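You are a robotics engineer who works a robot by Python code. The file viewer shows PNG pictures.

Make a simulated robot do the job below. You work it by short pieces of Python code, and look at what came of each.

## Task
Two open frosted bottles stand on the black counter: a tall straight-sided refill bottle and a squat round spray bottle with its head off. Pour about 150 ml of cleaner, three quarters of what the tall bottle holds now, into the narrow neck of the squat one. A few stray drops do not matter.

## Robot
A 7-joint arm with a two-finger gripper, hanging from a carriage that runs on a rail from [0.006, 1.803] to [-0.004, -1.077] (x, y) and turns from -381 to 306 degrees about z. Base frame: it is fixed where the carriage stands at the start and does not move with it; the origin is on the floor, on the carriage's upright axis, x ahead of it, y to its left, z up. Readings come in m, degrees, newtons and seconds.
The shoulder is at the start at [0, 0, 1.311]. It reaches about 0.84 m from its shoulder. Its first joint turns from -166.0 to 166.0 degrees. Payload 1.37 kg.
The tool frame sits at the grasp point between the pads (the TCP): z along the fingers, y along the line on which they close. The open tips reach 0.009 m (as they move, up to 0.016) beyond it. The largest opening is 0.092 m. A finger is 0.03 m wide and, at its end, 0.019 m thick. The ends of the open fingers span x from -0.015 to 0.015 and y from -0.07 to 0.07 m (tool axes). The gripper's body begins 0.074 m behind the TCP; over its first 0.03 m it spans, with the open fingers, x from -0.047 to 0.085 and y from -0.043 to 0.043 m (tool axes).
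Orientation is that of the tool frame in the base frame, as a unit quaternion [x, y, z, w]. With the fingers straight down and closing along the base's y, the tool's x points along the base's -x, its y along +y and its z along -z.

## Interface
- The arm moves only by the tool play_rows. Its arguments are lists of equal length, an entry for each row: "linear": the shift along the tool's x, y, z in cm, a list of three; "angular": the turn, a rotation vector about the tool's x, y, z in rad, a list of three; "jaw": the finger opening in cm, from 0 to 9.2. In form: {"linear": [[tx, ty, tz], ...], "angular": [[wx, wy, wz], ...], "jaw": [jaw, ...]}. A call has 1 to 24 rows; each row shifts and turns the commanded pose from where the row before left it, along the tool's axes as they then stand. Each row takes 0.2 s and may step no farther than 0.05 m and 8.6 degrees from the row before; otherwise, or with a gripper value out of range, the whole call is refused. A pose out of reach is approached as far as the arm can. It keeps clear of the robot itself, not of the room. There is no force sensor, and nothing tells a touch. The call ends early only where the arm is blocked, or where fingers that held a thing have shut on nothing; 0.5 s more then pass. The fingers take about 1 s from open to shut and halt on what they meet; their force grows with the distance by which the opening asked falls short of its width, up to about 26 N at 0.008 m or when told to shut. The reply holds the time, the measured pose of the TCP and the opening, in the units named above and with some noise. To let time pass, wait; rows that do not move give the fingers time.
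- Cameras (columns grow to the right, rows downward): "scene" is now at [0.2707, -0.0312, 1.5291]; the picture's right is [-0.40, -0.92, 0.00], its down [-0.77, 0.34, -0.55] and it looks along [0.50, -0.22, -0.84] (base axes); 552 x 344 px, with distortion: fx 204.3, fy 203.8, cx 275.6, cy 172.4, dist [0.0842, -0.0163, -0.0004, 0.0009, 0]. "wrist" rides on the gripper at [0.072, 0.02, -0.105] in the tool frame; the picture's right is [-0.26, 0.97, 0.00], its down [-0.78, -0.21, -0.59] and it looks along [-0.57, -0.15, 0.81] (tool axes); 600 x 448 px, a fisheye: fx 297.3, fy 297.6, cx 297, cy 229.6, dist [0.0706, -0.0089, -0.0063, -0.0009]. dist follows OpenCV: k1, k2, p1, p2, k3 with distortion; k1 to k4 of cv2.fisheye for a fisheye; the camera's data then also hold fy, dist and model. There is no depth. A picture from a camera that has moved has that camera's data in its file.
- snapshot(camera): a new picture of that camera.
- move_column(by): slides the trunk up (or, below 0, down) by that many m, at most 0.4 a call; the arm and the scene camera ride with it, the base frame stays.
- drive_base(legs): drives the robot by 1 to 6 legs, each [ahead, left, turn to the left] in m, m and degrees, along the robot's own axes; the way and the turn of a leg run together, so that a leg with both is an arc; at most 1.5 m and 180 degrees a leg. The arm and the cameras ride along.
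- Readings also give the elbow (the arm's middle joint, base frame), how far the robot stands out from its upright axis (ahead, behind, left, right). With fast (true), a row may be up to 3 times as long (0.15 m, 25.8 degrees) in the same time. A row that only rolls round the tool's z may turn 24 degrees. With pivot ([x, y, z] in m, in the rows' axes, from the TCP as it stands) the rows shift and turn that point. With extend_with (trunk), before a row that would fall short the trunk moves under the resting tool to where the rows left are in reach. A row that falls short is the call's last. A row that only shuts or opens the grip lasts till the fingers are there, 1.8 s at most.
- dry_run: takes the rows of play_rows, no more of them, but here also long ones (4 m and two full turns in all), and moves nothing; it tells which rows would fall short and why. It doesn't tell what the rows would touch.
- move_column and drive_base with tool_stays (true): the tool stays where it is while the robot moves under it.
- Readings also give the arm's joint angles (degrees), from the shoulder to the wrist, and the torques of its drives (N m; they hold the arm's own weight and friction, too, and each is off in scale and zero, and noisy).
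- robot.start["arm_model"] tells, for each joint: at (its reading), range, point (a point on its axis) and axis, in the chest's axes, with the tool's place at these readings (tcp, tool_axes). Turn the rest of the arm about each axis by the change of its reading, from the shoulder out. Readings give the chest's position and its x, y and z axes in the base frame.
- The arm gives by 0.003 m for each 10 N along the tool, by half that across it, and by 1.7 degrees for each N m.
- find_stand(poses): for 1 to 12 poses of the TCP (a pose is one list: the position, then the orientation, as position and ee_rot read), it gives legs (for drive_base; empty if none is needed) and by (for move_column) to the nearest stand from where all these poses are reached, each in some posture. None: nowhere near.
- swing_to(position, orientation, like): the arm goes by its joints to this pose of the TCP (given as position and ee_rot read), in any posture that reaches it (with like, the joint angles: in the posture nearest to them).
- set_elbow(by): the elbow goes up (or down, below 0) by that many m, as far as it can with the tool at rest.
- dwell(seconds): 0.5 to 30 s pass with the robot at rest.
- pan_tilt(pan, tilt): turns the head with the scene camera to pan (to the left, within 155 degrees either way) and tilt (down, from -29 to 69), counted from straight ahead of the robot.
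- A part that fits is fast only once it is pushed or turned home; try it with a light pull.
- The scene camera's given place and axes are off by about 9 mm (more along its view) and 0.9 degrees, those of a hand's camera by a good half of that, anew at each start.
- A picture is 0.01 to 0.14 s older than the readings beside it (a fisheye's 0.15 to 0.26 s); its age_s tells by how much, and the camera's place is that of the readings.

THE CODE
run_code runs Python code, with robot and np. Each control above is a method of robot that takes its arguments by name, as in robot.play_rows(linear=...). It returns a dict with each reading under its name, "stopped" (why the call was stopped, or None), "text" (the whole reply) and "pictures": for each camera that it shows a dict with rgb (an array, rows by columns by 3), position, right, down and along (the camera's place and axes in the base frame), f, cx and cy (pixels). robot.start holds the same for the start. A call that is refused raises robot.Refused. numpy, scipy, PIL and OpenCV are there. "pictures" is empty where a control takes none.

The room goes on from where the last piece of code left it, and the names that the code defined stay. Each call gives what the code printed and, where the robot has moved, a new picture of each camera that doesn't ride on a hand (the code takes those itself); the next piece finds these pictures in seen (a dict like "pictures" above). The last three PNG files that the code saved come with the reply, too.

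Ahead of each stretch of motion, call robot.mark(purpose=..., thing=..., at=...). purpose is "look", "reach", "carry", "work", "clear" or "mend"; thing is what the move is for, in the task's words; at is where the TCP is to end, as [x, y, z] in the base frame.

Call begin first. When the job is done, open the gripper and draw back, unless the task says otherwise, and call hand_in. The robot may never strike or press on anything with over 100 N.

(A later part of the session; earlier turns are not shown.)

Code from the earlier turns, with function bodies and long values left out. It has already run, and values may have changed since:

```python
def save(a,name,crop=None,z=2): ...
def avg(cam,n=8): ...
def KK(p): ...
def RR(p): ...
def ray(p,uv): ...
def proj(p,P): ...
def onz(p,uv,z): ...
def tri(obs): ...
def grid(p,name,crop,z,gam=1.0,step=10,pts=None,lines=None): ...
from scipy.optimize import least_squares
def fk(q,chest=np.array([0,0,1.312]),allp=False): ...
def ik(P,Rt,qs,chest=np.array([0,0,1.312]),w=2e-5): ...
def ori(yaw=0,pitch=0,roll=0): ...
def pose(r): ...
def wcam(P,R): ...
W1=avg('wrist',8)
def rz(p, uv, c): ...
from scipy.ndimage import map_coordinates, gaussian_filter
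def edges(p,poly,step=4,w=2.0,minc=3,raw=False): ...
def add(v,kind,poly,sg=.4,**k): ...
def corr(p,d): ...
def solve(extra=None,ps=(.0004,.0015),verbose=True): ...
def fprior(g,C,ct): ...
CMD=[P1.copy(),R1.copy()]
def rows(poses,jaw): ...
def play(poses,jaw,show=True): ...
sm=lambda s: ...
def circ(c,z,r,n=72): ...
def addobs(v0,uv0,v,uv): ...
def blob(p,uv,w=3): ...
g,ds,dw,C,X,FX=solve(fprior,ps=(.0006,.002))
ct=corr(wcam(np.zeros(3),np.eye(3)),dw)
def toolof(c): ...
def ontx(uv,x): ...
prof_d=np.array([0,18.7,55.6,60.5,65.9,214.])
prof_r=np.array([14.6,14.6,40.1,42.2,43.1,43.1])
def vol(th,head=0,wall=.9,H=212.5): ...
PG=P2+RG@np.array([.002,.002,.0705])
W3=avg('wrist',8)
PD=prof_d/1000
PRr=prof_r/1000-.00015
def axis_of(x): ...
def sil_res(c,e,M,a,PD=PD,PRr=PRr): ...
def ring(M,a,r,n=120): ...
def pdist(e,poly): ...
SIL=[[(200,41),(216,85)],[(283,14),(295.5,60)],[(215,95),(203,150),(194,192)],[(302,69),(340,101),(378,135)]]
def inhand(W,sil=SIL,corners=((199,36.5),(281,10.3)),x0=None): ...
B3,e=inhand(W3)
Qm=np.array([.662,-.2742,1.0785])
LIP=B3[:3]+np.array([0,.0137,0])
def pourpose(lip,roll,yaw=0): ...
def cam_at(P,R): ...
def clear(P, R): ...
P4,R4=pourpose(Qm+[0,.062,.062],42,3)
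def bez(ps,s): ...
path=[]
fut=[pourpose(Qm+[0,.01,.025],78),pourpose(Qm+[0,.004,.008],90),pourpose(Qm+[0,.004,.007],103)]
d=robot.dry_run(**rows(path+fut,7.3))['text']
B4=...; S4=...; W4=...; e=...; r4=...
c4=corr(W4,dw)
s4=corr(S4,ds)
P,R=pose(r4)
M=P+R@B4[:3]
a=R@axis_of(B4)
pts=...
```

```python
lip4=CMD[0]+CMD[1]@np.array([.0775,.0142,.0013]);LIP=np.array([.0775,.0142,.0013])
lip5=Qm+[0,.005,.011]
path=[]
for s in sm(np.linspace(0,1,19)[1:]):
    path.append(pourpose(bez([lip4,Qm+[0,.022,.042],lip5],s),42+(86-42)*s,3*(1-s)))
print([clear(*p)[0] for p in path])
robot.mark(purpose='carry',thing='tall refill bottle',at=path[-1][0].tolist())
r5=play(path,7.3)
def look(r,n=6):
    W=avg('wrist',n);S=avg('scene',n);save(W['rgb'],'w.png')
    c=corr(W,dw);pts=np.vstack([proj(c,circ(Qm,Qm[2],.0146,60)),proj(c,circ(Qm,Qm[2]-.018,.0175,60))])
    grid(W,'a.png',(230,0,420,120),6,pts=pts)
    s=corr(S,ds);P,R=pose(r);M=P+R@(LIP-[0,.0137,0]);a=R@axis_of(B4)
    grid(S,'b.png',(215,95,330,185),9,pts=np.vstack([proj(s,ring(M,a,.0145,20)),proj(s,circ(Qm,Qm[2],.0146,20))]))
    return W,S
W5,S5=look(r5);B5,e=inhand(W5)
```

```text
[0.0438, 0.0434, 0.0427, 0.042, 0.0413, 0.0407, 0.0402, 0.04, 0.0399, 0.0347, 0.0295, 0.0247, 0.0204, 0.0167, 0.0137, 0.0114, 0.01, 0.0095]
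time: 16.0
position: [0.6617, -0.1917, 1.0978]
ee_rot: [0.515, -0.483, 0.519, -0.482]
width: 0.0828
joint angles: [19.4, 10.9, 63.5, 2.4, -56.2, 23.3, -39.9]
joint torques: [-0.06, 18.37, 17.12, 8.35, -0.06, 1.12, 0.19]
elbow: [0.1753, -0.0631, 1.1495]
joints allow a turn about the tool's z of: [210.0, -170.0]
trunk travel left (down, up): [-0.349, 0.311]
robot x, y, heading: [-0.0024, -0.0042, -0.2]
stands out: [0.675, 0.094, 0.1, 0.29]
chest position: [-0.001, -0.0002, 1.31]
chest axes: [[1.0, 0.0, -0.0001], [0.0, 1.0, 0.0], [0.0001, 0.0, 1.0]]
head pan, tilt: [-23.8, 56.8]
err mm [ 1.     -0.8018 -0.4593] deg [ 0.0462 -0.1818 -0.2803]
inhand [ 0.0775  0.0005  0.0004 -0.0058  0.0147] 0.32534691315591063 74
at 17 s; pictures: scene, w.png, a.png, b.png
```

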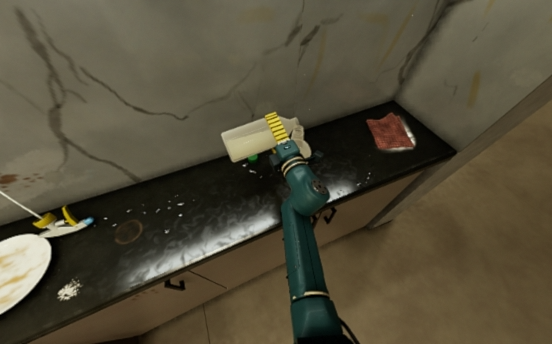

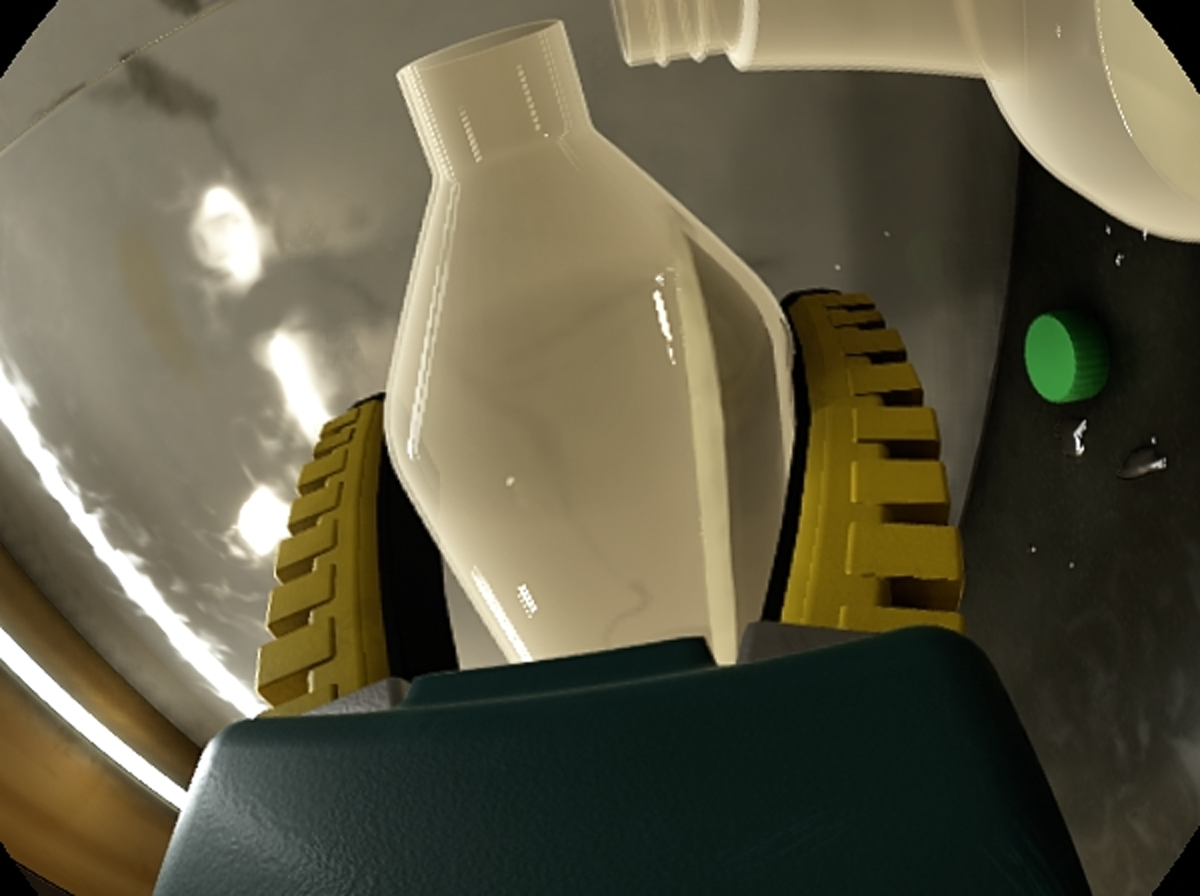

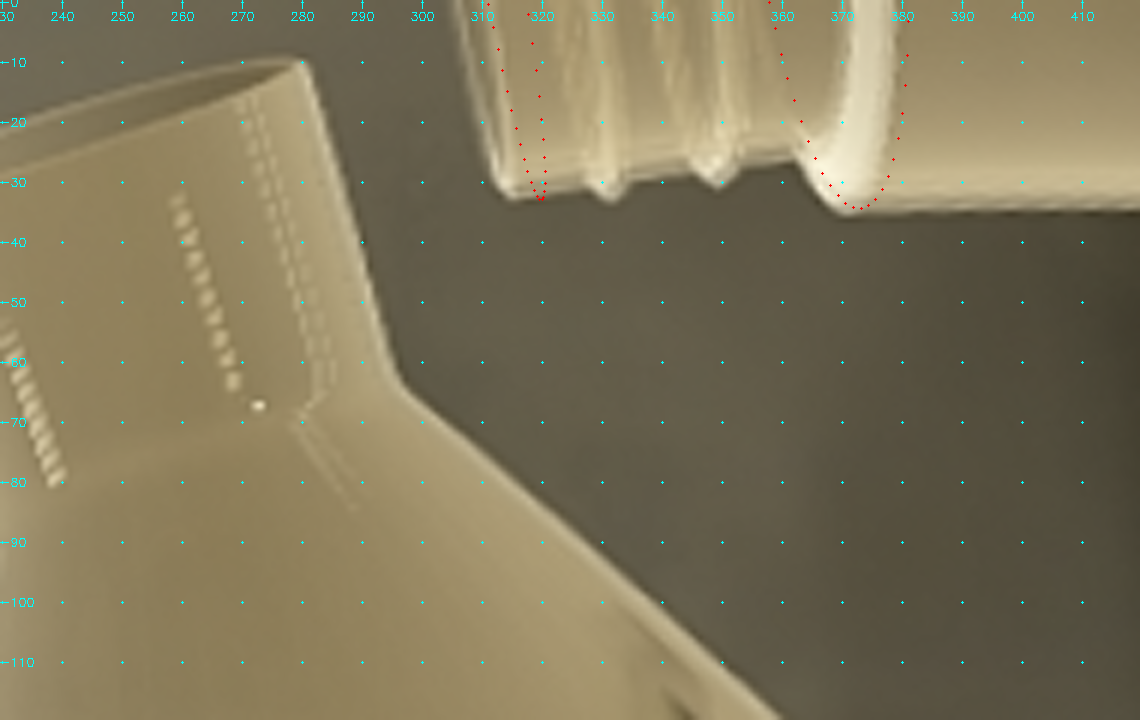

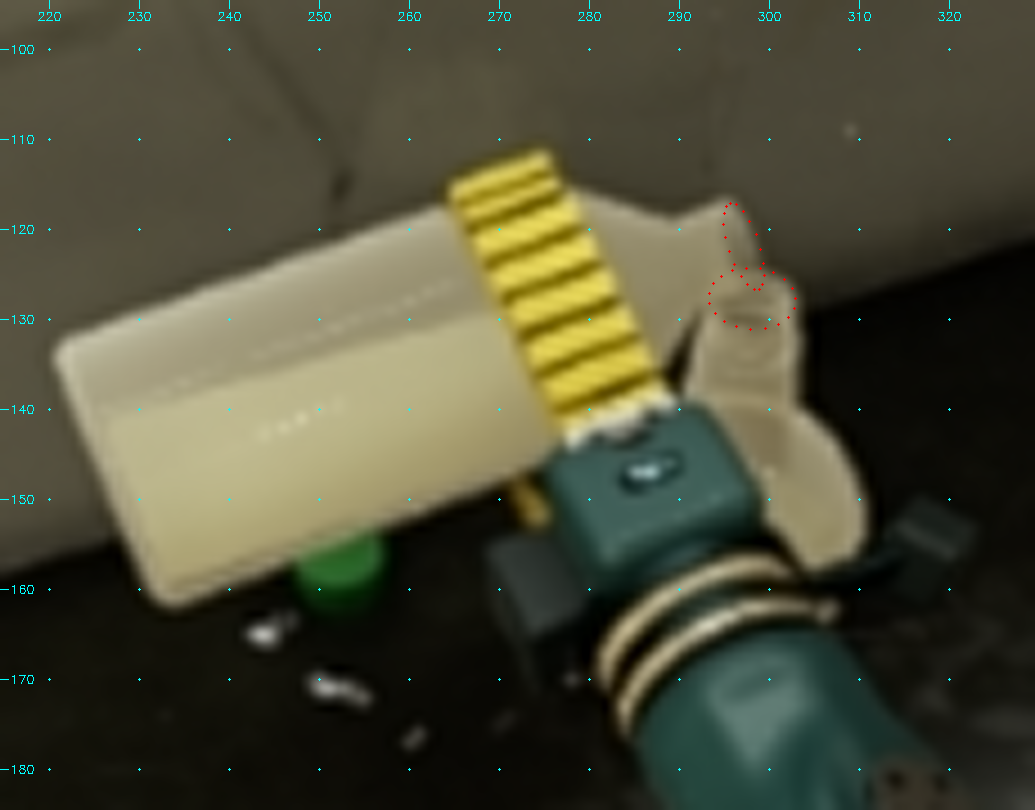

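```python
c5=corr(W5,dw)
print('W1',rz(C['W1'],[(456,35.7),(453.3,54),(450.2,101.3)],Qm));print('W5',rz(c5,[(313.5,32.5),(371,35.5),(491.5,39)],Qm))
def hit(uv,B):
    a=axis_of(B);d=np.atleast_2d(ray(ct,uv));t=np.linspace(.04,.3,5200);Y=ct['position']+d[:,None]*t[None,:,None];Z=Y-B[:3]
    h=-(Z@a);ins=np.linalg.norm(Z+h[...,None]*a,axis=2)<np.interp(h,PD,PRr)-.0009
    j=np.arange(len(d));return Y[j,ins.argmax(1)],Y[j,len(t)-1-ins[:,::-1].argmax(1)]
def level(W,near,R,B,w=3):
    e=edges(W,near,step=8,w=w);n,_=hit(e,B);a=R@axis_of(B);th=np.degrees(np.arccos(a[2]))
    h=((n-(B[:3]+[0,.0136,0]))@R.T)[:,2]*1000;print('tilt',round(th,2),'head',h.round(1),'vol',vol(th,np.median(h)));return e
e=level(W5,[(344,122),(352,155),(359,200),(364,250),(367,300)],CMD[1],B5)
grid(W5,'a.png',(310,90,410,340),4,pts=e)
grid(W5,'b.png',(470,0,600,130),8,pts=proj(c5,circ(Qm,g['sl'],g['slr'],90)))
sp=np.vstack([rz(C['W1'],edges(W1,[(492,105),(506,117),(514.5,140),(514,150),(506,174),(498,197)],step=3),Qm)]);print(sp)
```

```text
W1 [[0.0149 1.0783]
 [0.018  1.06  ]
 [0.0214 1.0092]]
W5 [[0.0141 1.0806]
 [0.0179 1.0613]
 [0.021  1.0144]]
tilt 85.67 head [-14.3 -14.3 -14.4 -14.5 -14.6 -14.5 -14.5 -14.4 -14.3 -14.3 -14.2 -14.2 -13.9 -13.8 -13.8 -13.8 -13.7 -13.7 -13.6 -13.5 -13.5 -13.7] vol 215.84890737788817
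[[-0.0237  1.0079]
 [-0.0262  1.0062]
 [-0.0288  1.0045]
 [-0.0313  1.0027]
 [-0.0339  1.001 ]
 [-0.0364  0.9992]
 [-0.0385  0.9975]
 [-0.0406  0.9951]
 [-0.0425  0.9925]
 [-0.0442  0.9897]
 [-0.0457  0.9869]
 [-0.0471  0.9839]
 [-0.0485  0.9809]
 [-0.05    0.9779]
 [-0.0513  0.9748]
 [-0.0519  0.9713]
 [-0.0524  0.9678]
 [-0.0524  0.9641]
 [-0.0521  0.9604]
 [-0.0518  0.9566]
 [-0.0514  0.9527]
 [-0.051   0.9489]
 [-0.0505  0.9449]
 [-0.0501  0.9409]
 [-0.0496  0.9369]
 [-0.0494  0.9328]
 [-0.049   0.9286]
 [-0.0487  0.9244]
 [-0.0484  0.9202]
 [-0.048   0.9158]
 [-0.0477  0.9114]
 [-0.0473  0.907 ]
 [-0.0468  0.9024]
 [-0.0463  0.8979]]
at 17 s; pictures: a.png, b.png
```

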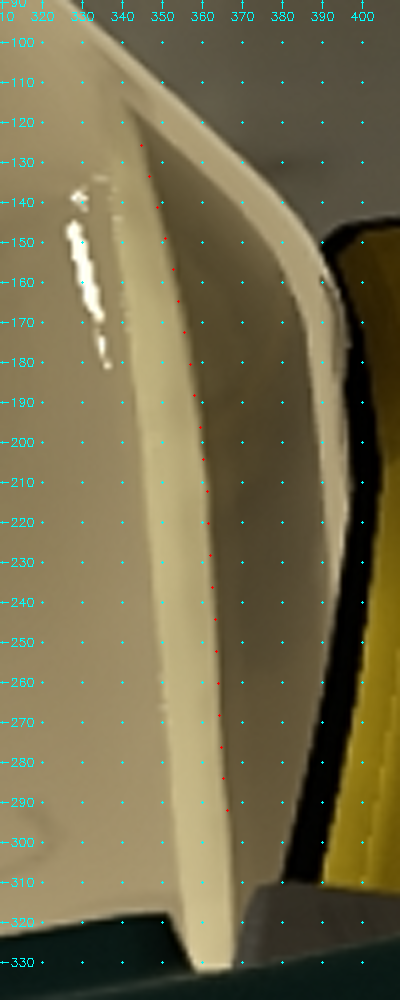

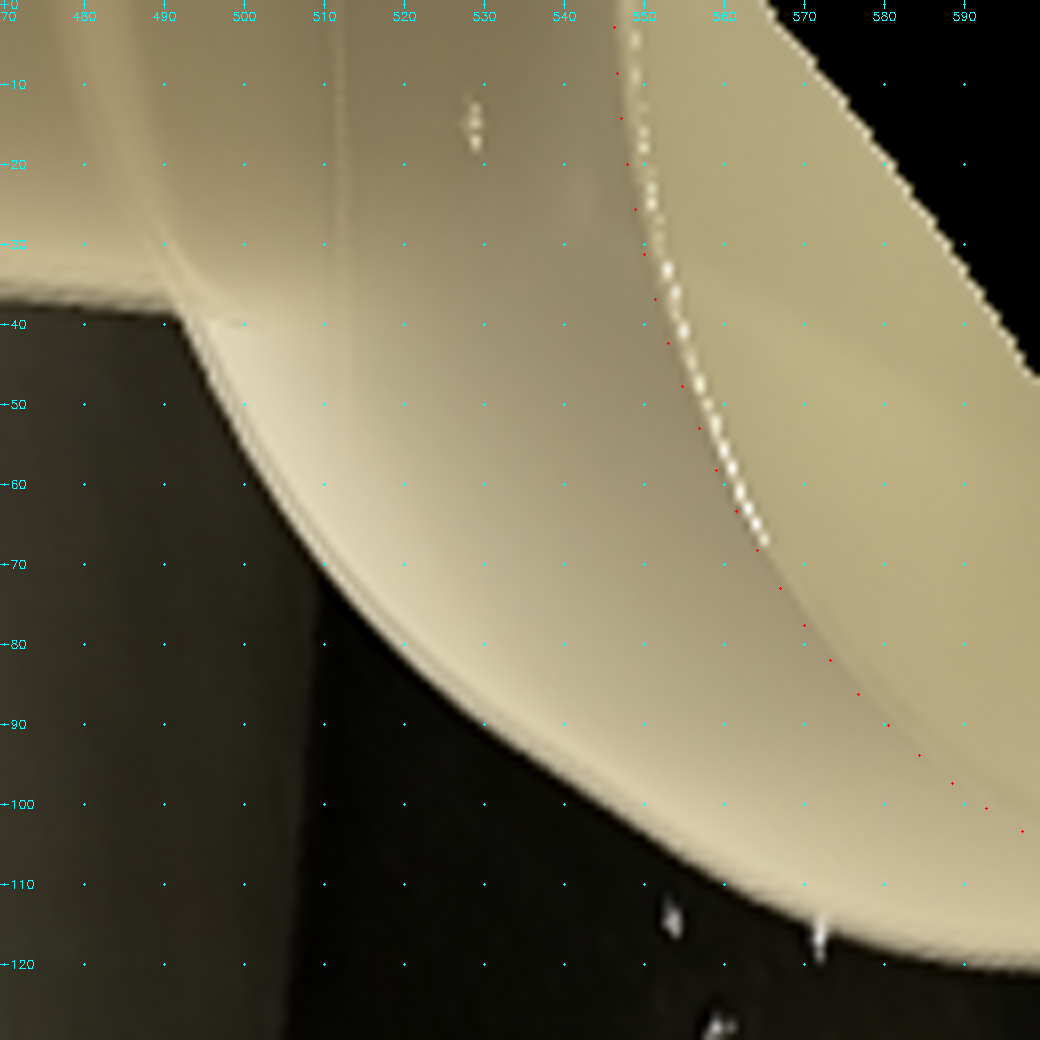

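```python
lipP=Qm+[0,.0052,.008]
robot.mark(purpose='work',thing='pour cleaner from the tall bottle into the squat spray bottle',at=pourpose(lipP,101)[0].tolist())
inc=np.r_[.25,.5,.75,.85,.85,.8,.7,.6,.5,.4,.3,.25,.2,[.15]*11];rolls=86+np.cumsum(inc);print(rolls[-1])
path=[pourpose(lip5+(lipP-lip5)*min(1,(a-86)/6),a) for a in rolls]
r6=play(path,7.3);ROLL=rolls[-1]
W6,S6=look(r6,1)
```

```text
94.60000000000001
time: 21.7
position: [0.6615, -0.1926, 1.1058]
ee_rot: [-0.481, 0.519, -0.48, 0.519]
width: 0.0828
joint angles: [20.1, 11.0, 65.2, 1.5, -60.0, 23.4, -27.9]
joint torques: [-0.41, 17.88, 17.3, 8.65, 0.07, 0.92, 0.12]
elbow: [0.1788, -0.0649, 1.1493]
joints allow a turn about the tool's z of: [200.0, -180.0]
trunk travel left (down, up): [-0.349, 0.311]
robot x, y, heading: [-0.0024, -0.0042, -0.2]
stands out: [0.675, 0.094, 0.1, 0.29]
chest position: [-0.0008, -0.0001, 1.3079]
chest axes: [[1.0, 0.0, -0.0002], [0.0, 1.0, 0.0], [0.0002, 0.0, 1.0]]
head pan, tilt: [-23.8, 56.8]
err mm [ 0.8     0.2885 -1.0697] deg [-0.1882  0.0549  0.0595]
at 22 s; pictures: scene, w.png, a.png, b.png
```

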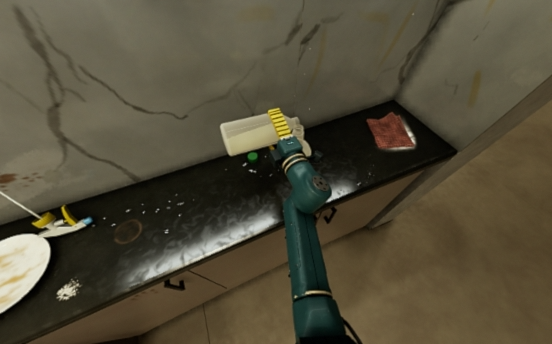

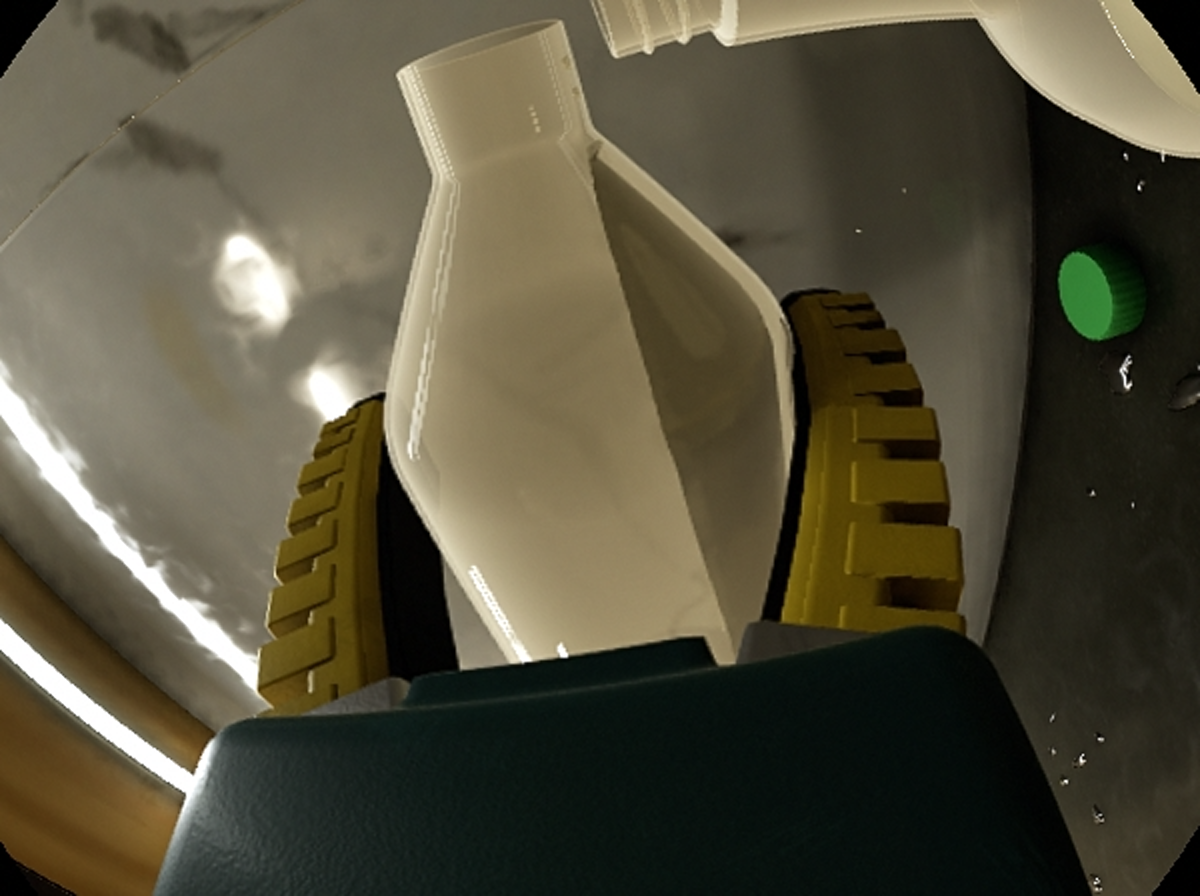

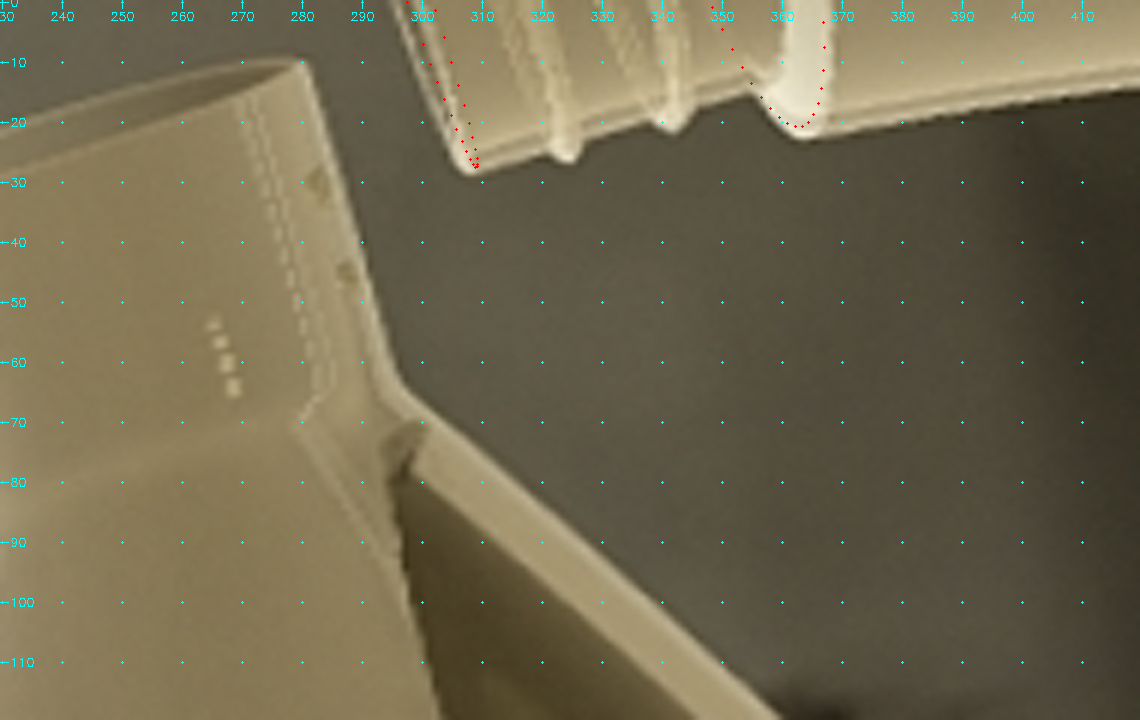

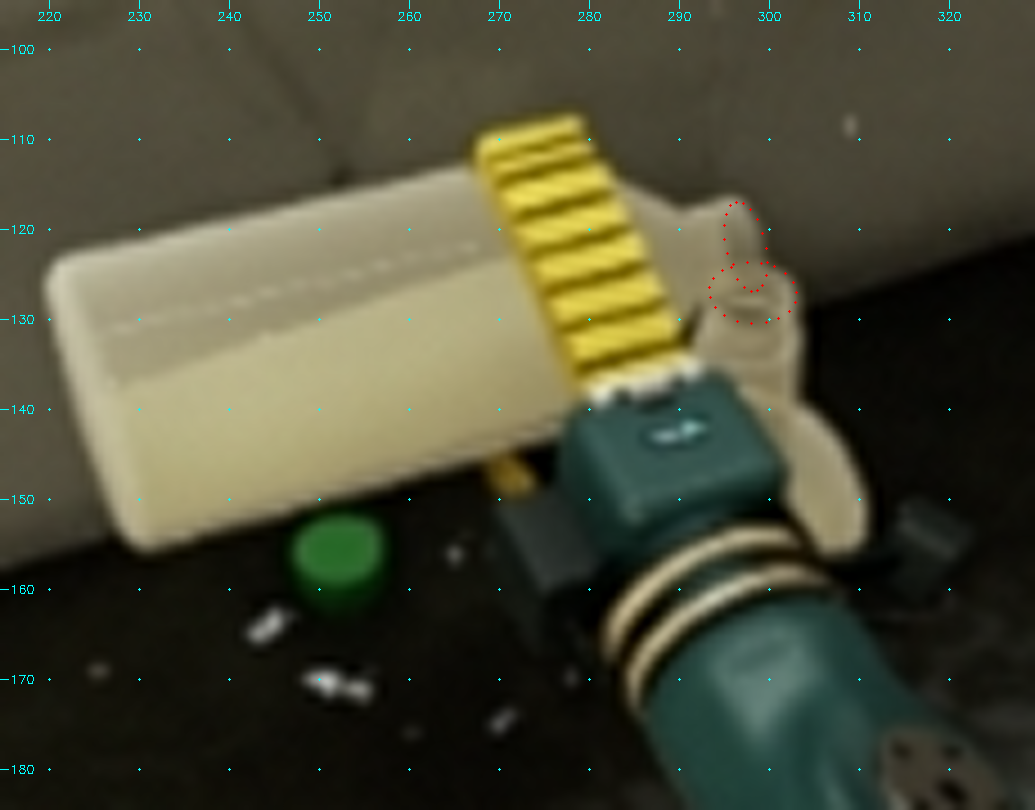

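```python
W6b,S6b=look(r6,1)
def level2(W,R,B,wall=.9,H=212.5):
    # best-contrast horizontal plane on the near wall
    a=axis_of(B);up=R[2];gI=W['rgbf'].mean(2);L0=B[:3]+[0,.0136,0];best=[]
    hs=np.arange(-25,12,.1)
    d=np.arange(.042,.075,.001);r=np.interp(d,PD,PRr)-.0025
    for h in hs:
        Cc=B[:3]-np.outer(d,a);u=(h/1000-(Cc-L0)@up)/up[1];ok=np.abs(u)<r*.9
        Y=Cc+np.c_[0*u,u,-np.sqrt(np.clip(r*r-u*u,0,None))];uv=proj(ct,Y);v=map_coordinates(gI,[uv[:,1],uv[:,0]],order=1);v[~ok]=np.nan;best.append(v)
    best=np.array(best);dd=np.nansum(best[6:]-best[:-6],1);h=hs[3+dd.argmax()];th=np.degrees(np.arccos((R@a)[2]))
    return round(th,2),round(h,2),round(vol(th,h),1),round(vol(th,h-1.3,2.2,211),1)
print(level2(W5,ori(0,0,86),B5),level2(W6,CMD[1],B5),level2(W6b,CMD[1],B5))
SZ=np.array([.898,.92,.94,.956,.966,.975,.985]);SR=np.array([.0463,.0484,.050,.0518,.0524,.0513,.0467])-.0012
def slevel(W,name=None):
    c=corr(W,dw);gI=W['rgbf'][...,1]-W['rgbf'][...,2]*.6;zs=np.arange(.932,.972,.0002);out=[]
    an=np.radians(np.arange(15,60,1.));
    for z in zs:
        r=np.interp(z,SZ,SR);uv=proj(c,np.c_[Qm[0]+r*np.cos(an),Qm[1]+r*np.sin(an),z+0*an]);v=map_coordinates(gI,[uv[:,1],uv[:,0]],order=1,cval=np.nan);out.append(v)
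    out=np.array(out);dd=np.nan_to_num(np.nanmean(out[8:]-out[:-8],1));z=zs[4+(-dd).argmax()]
    zz=np.linspace(.9395,z,50);v=np.trapezoid(np.pi*np.interp(zz,SZ,SR)**2,zz)*1e6
    if name: grid(W,name,(480,0,600,100),8,pts=proj(c,circ(Qm,z,np.interp(z,SZ,SR),90)))
    return round(z,4),round(v)
print(slevel(W5),slevel(W6),slevel(W6b,'b.png'))
```

```text
(np.float64(85.67), np.float64(-14.4), np.float64(213.1), np.float64(190.6)) (np.float64(94.27), np.float64(3.7), np.float64(204.2), np.float64(182.2)) (np.float64(94.27), np.float64(3.8), np.float64(205.6), np.float64(183.5))
(np.float64(0.9392), -2) (np.float64(0.9394), -1) (np.float64(0.9392), -2)
at 22 s; pictures: w.png, a.png, b.png
```

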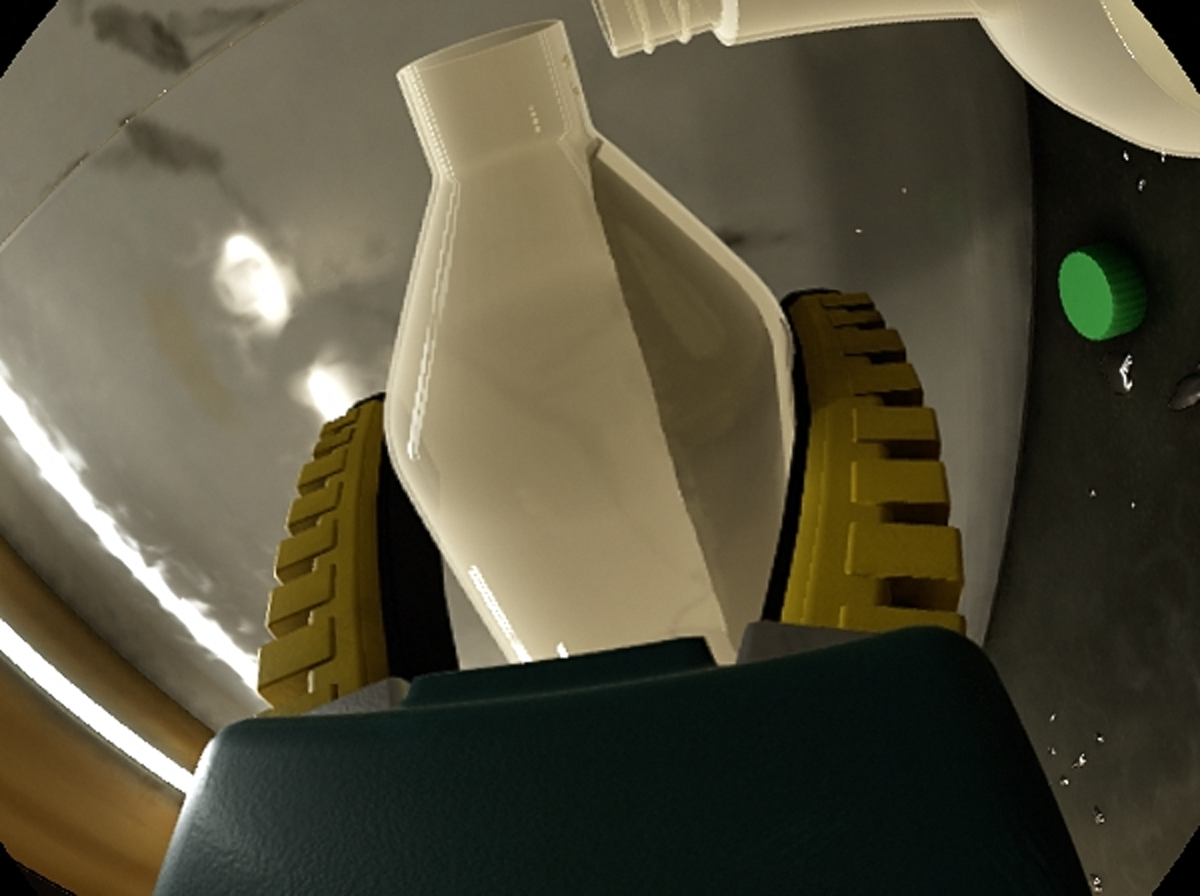

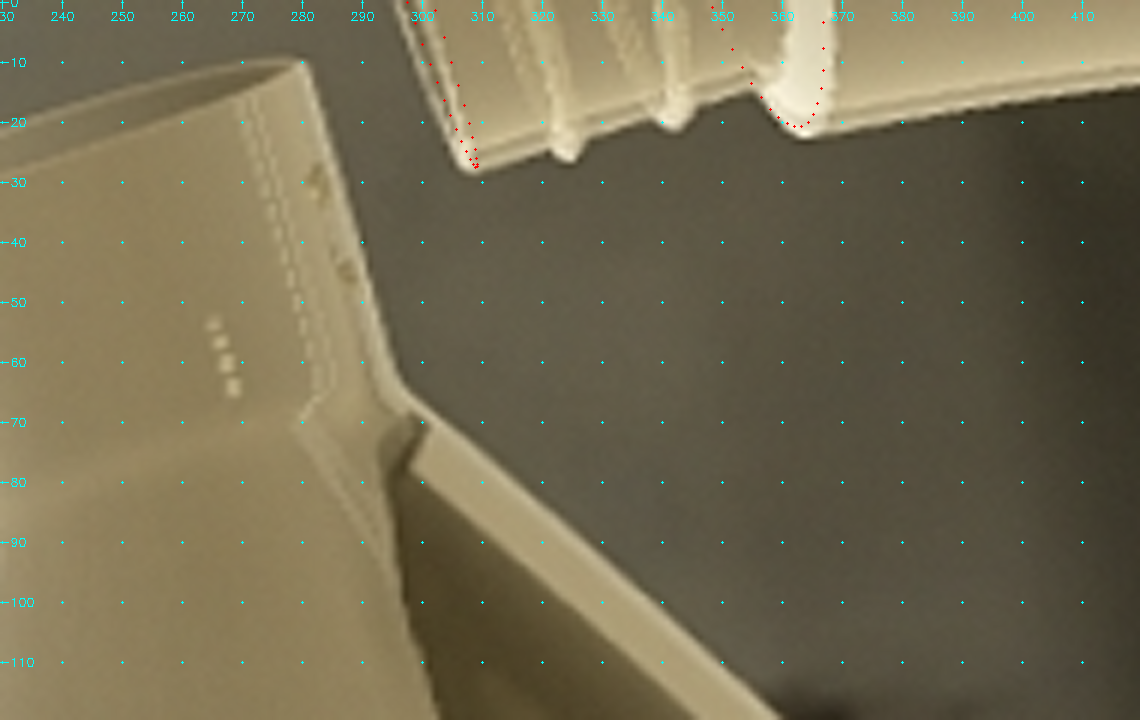

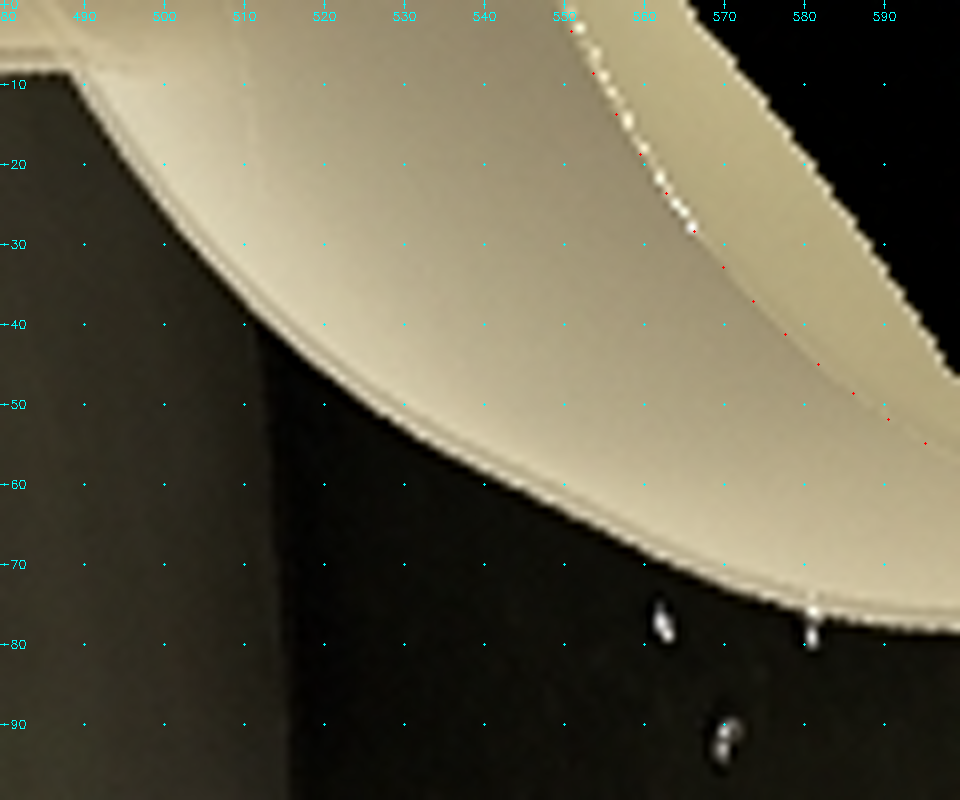

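```python
def tilt(to,rate=.12):
    global ROLL
    n=int(np.ceil(abs(to-ROLL)/rate));rolls=np.linspace(ROLL,to,n+1)[1:]
    r=play([pourpose(lipP,a) for a in rolls],7.3,False);ROLL=to;print(r['time'],r['joint angles'],(np.array(r['position'])-CMD[0])*1000);return r
r7=tilt(96.4)
W7,S7=look(r7,1)
print(level2(W7,CMD[1],B5),slevel(W7))
```

```text
25.2 [20.2, 11.0, 65.8, 1.2, -60.8, 23.3, -25.1] [ 1.3     1.3658 -0.1503]
(np.float64(96.07), np.float64(7.7), np.float64(209.0), np.float64(186.7)) (np.float64(0.9414), 14)
at 25 s; pictures: scene, w.png, a.png, b.png
```

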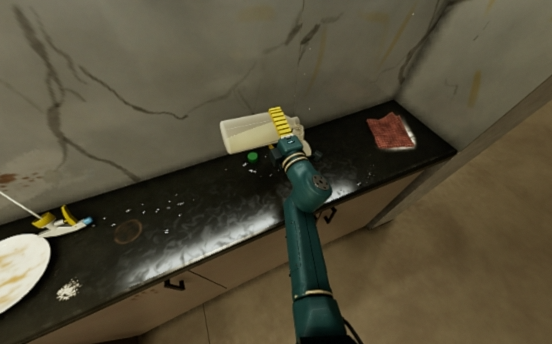

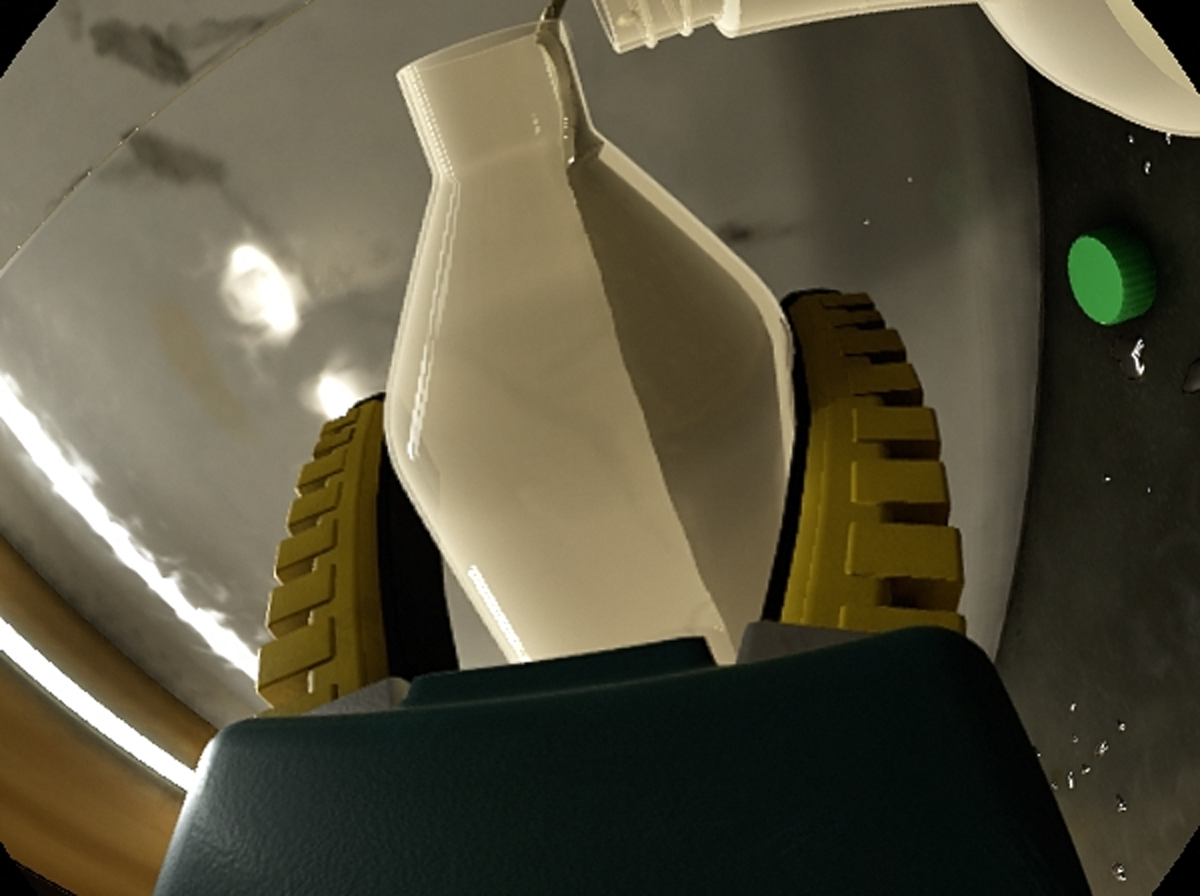

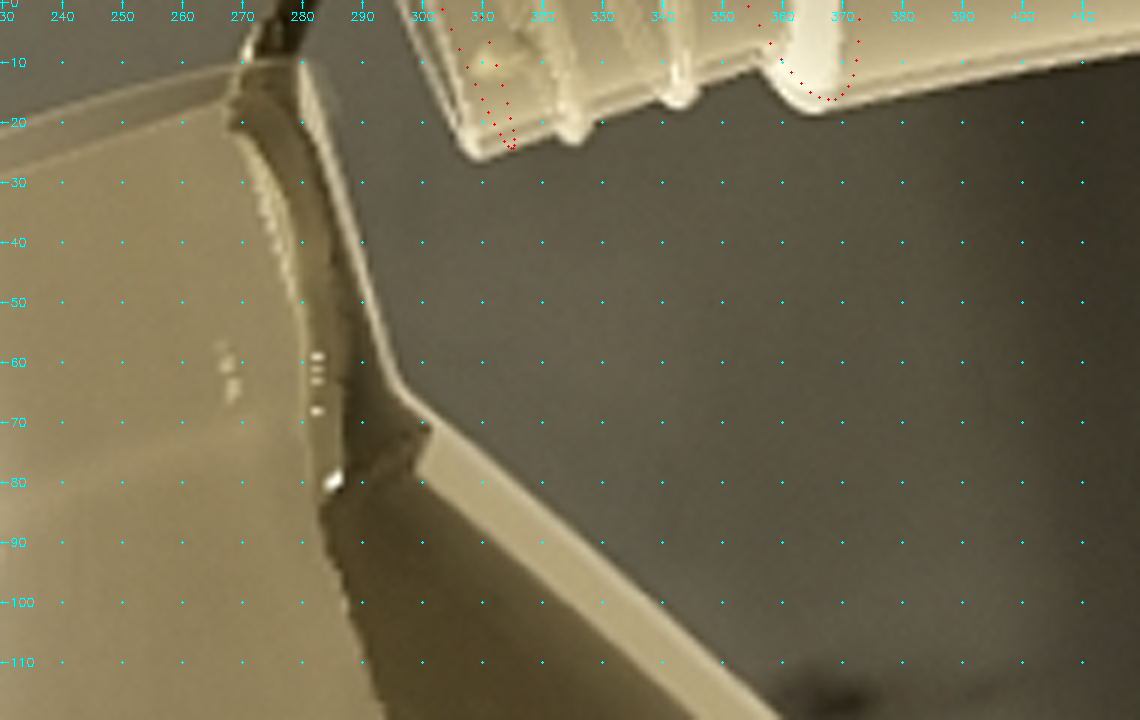

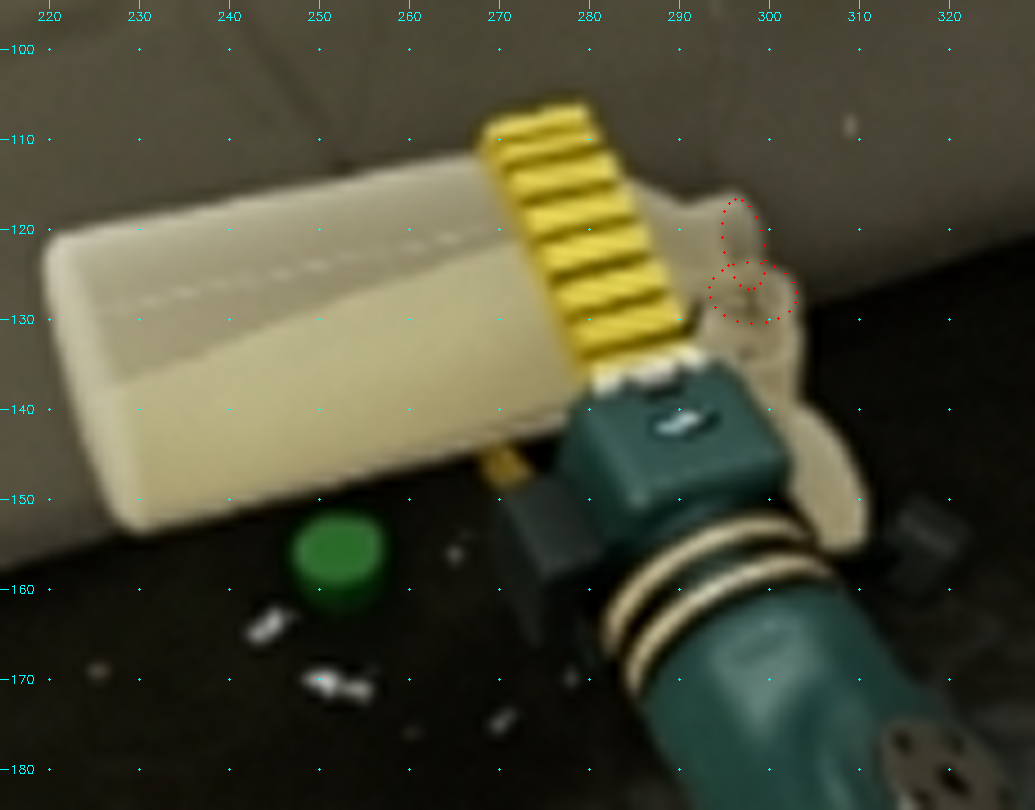

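```python
Wa=avg('wrist',1);Ra=CMD[1].copy()
r8=tilt(98.4,.085)
W8,S8=look(r8,1)
print('before',level2(Wa,Ra,B5),slevel(Wa));print(level2(W8,CMD[1],B5),slevel(W8))
```

```text
34.3 [20.4, 10.8, 66.2, 1.2, -61.5, 23.3, -22.2] [-0.4     1.3058  0.2309]
before (np.float64(96.07), np.float64(5.3), np.float64(176.6), np.float64(156.1)) (np.float64(0.9434), 29)
(np.float64(98.07), np.float64(7.1), np.float64(149.0), np.float64(130.3)) (np.float64(0.9452), 43)
at 34 s; pictures: scene, w.png, a.png, b.png
```

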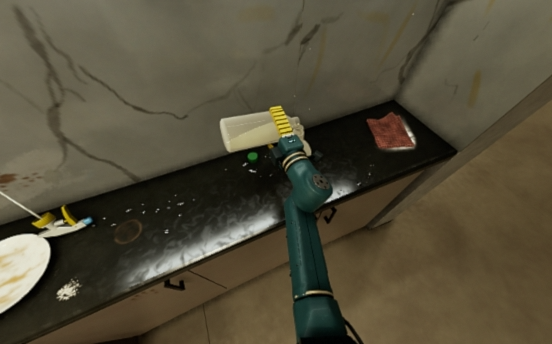

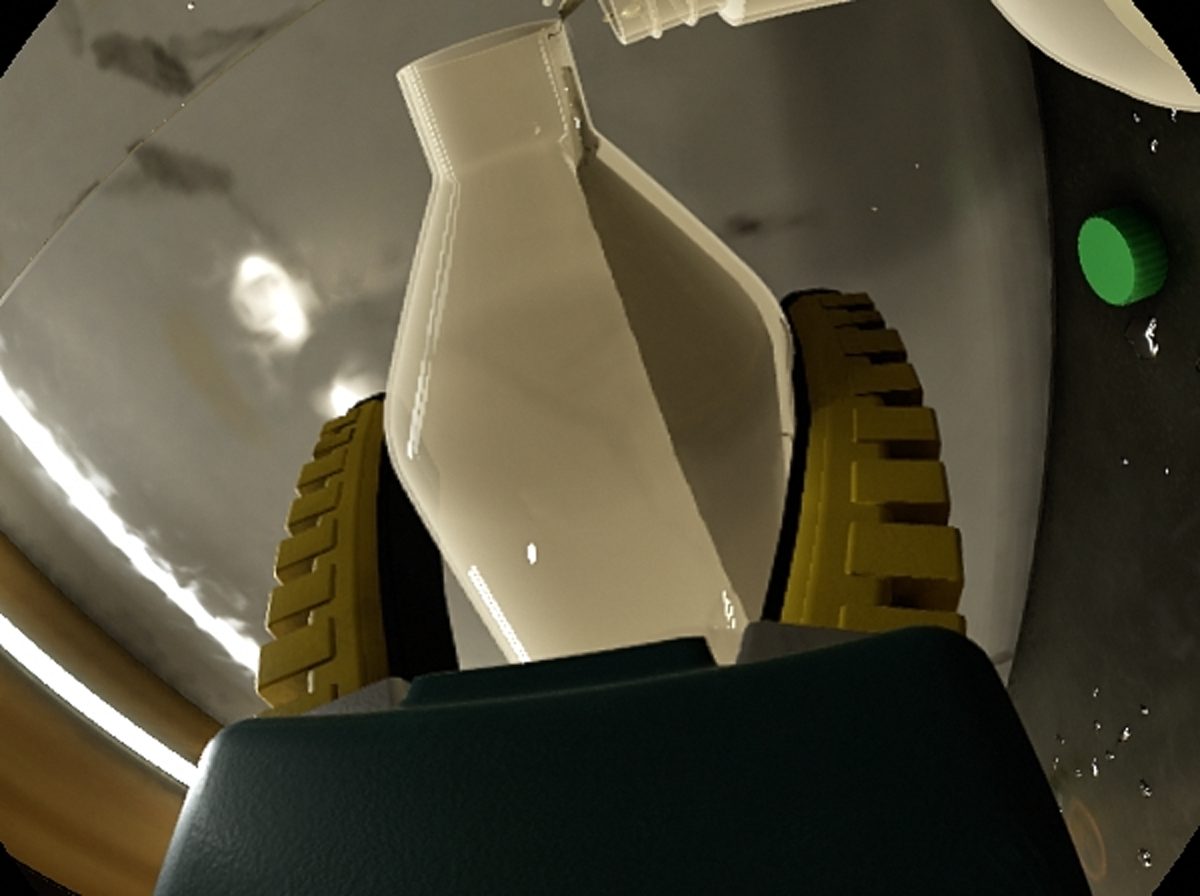

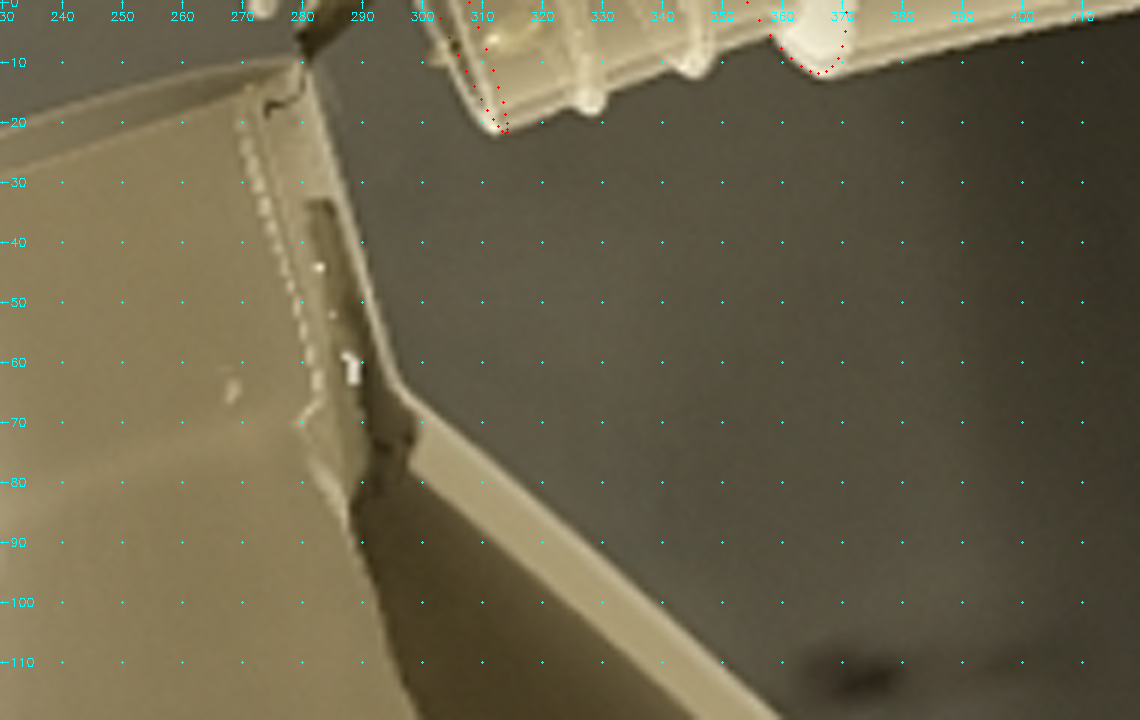

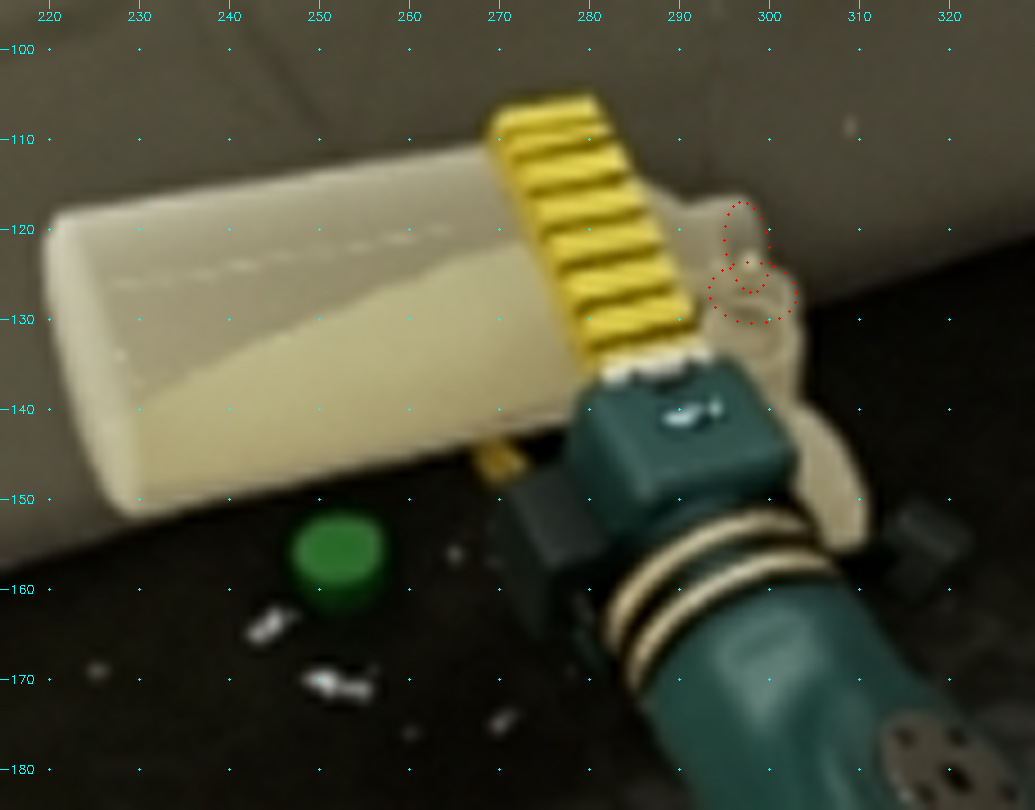

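```python
Wa=avg('wrist',1);Ra=CMD[1].copy()
lipO=lipP.copy();lipP=Qm+[0,.0037,.0062]
rolls=np.linspace(ROLL,101.4,25)[1:]
r9=play([pourpose(lipO+(lipP-lipO)*sm(min(1,(i+1)/8)),a) for i,a in enumerate(rolls)],7.3,False);ROLL=rolls[-1]
W9,S9=look(r9,1)
print('before',level2(Wa,Ra,B5),slevel(Wa));print(r9['time'],level2(W9,CMD[1],B5),slevel(W9))
```

```text
before (np.float64(98.07), np.float64(5.6), np.float64(130.7), np.float64(113.2)) (np.float64(0.9494), 76)
43.2 (np.float64(101.07), np.float64(9.1), np.float64(109.0), np.float64(94.2)) (np.float64(0.9546), 117)
at 43 s; pictures: scene, w.png, a.png, b.png
```

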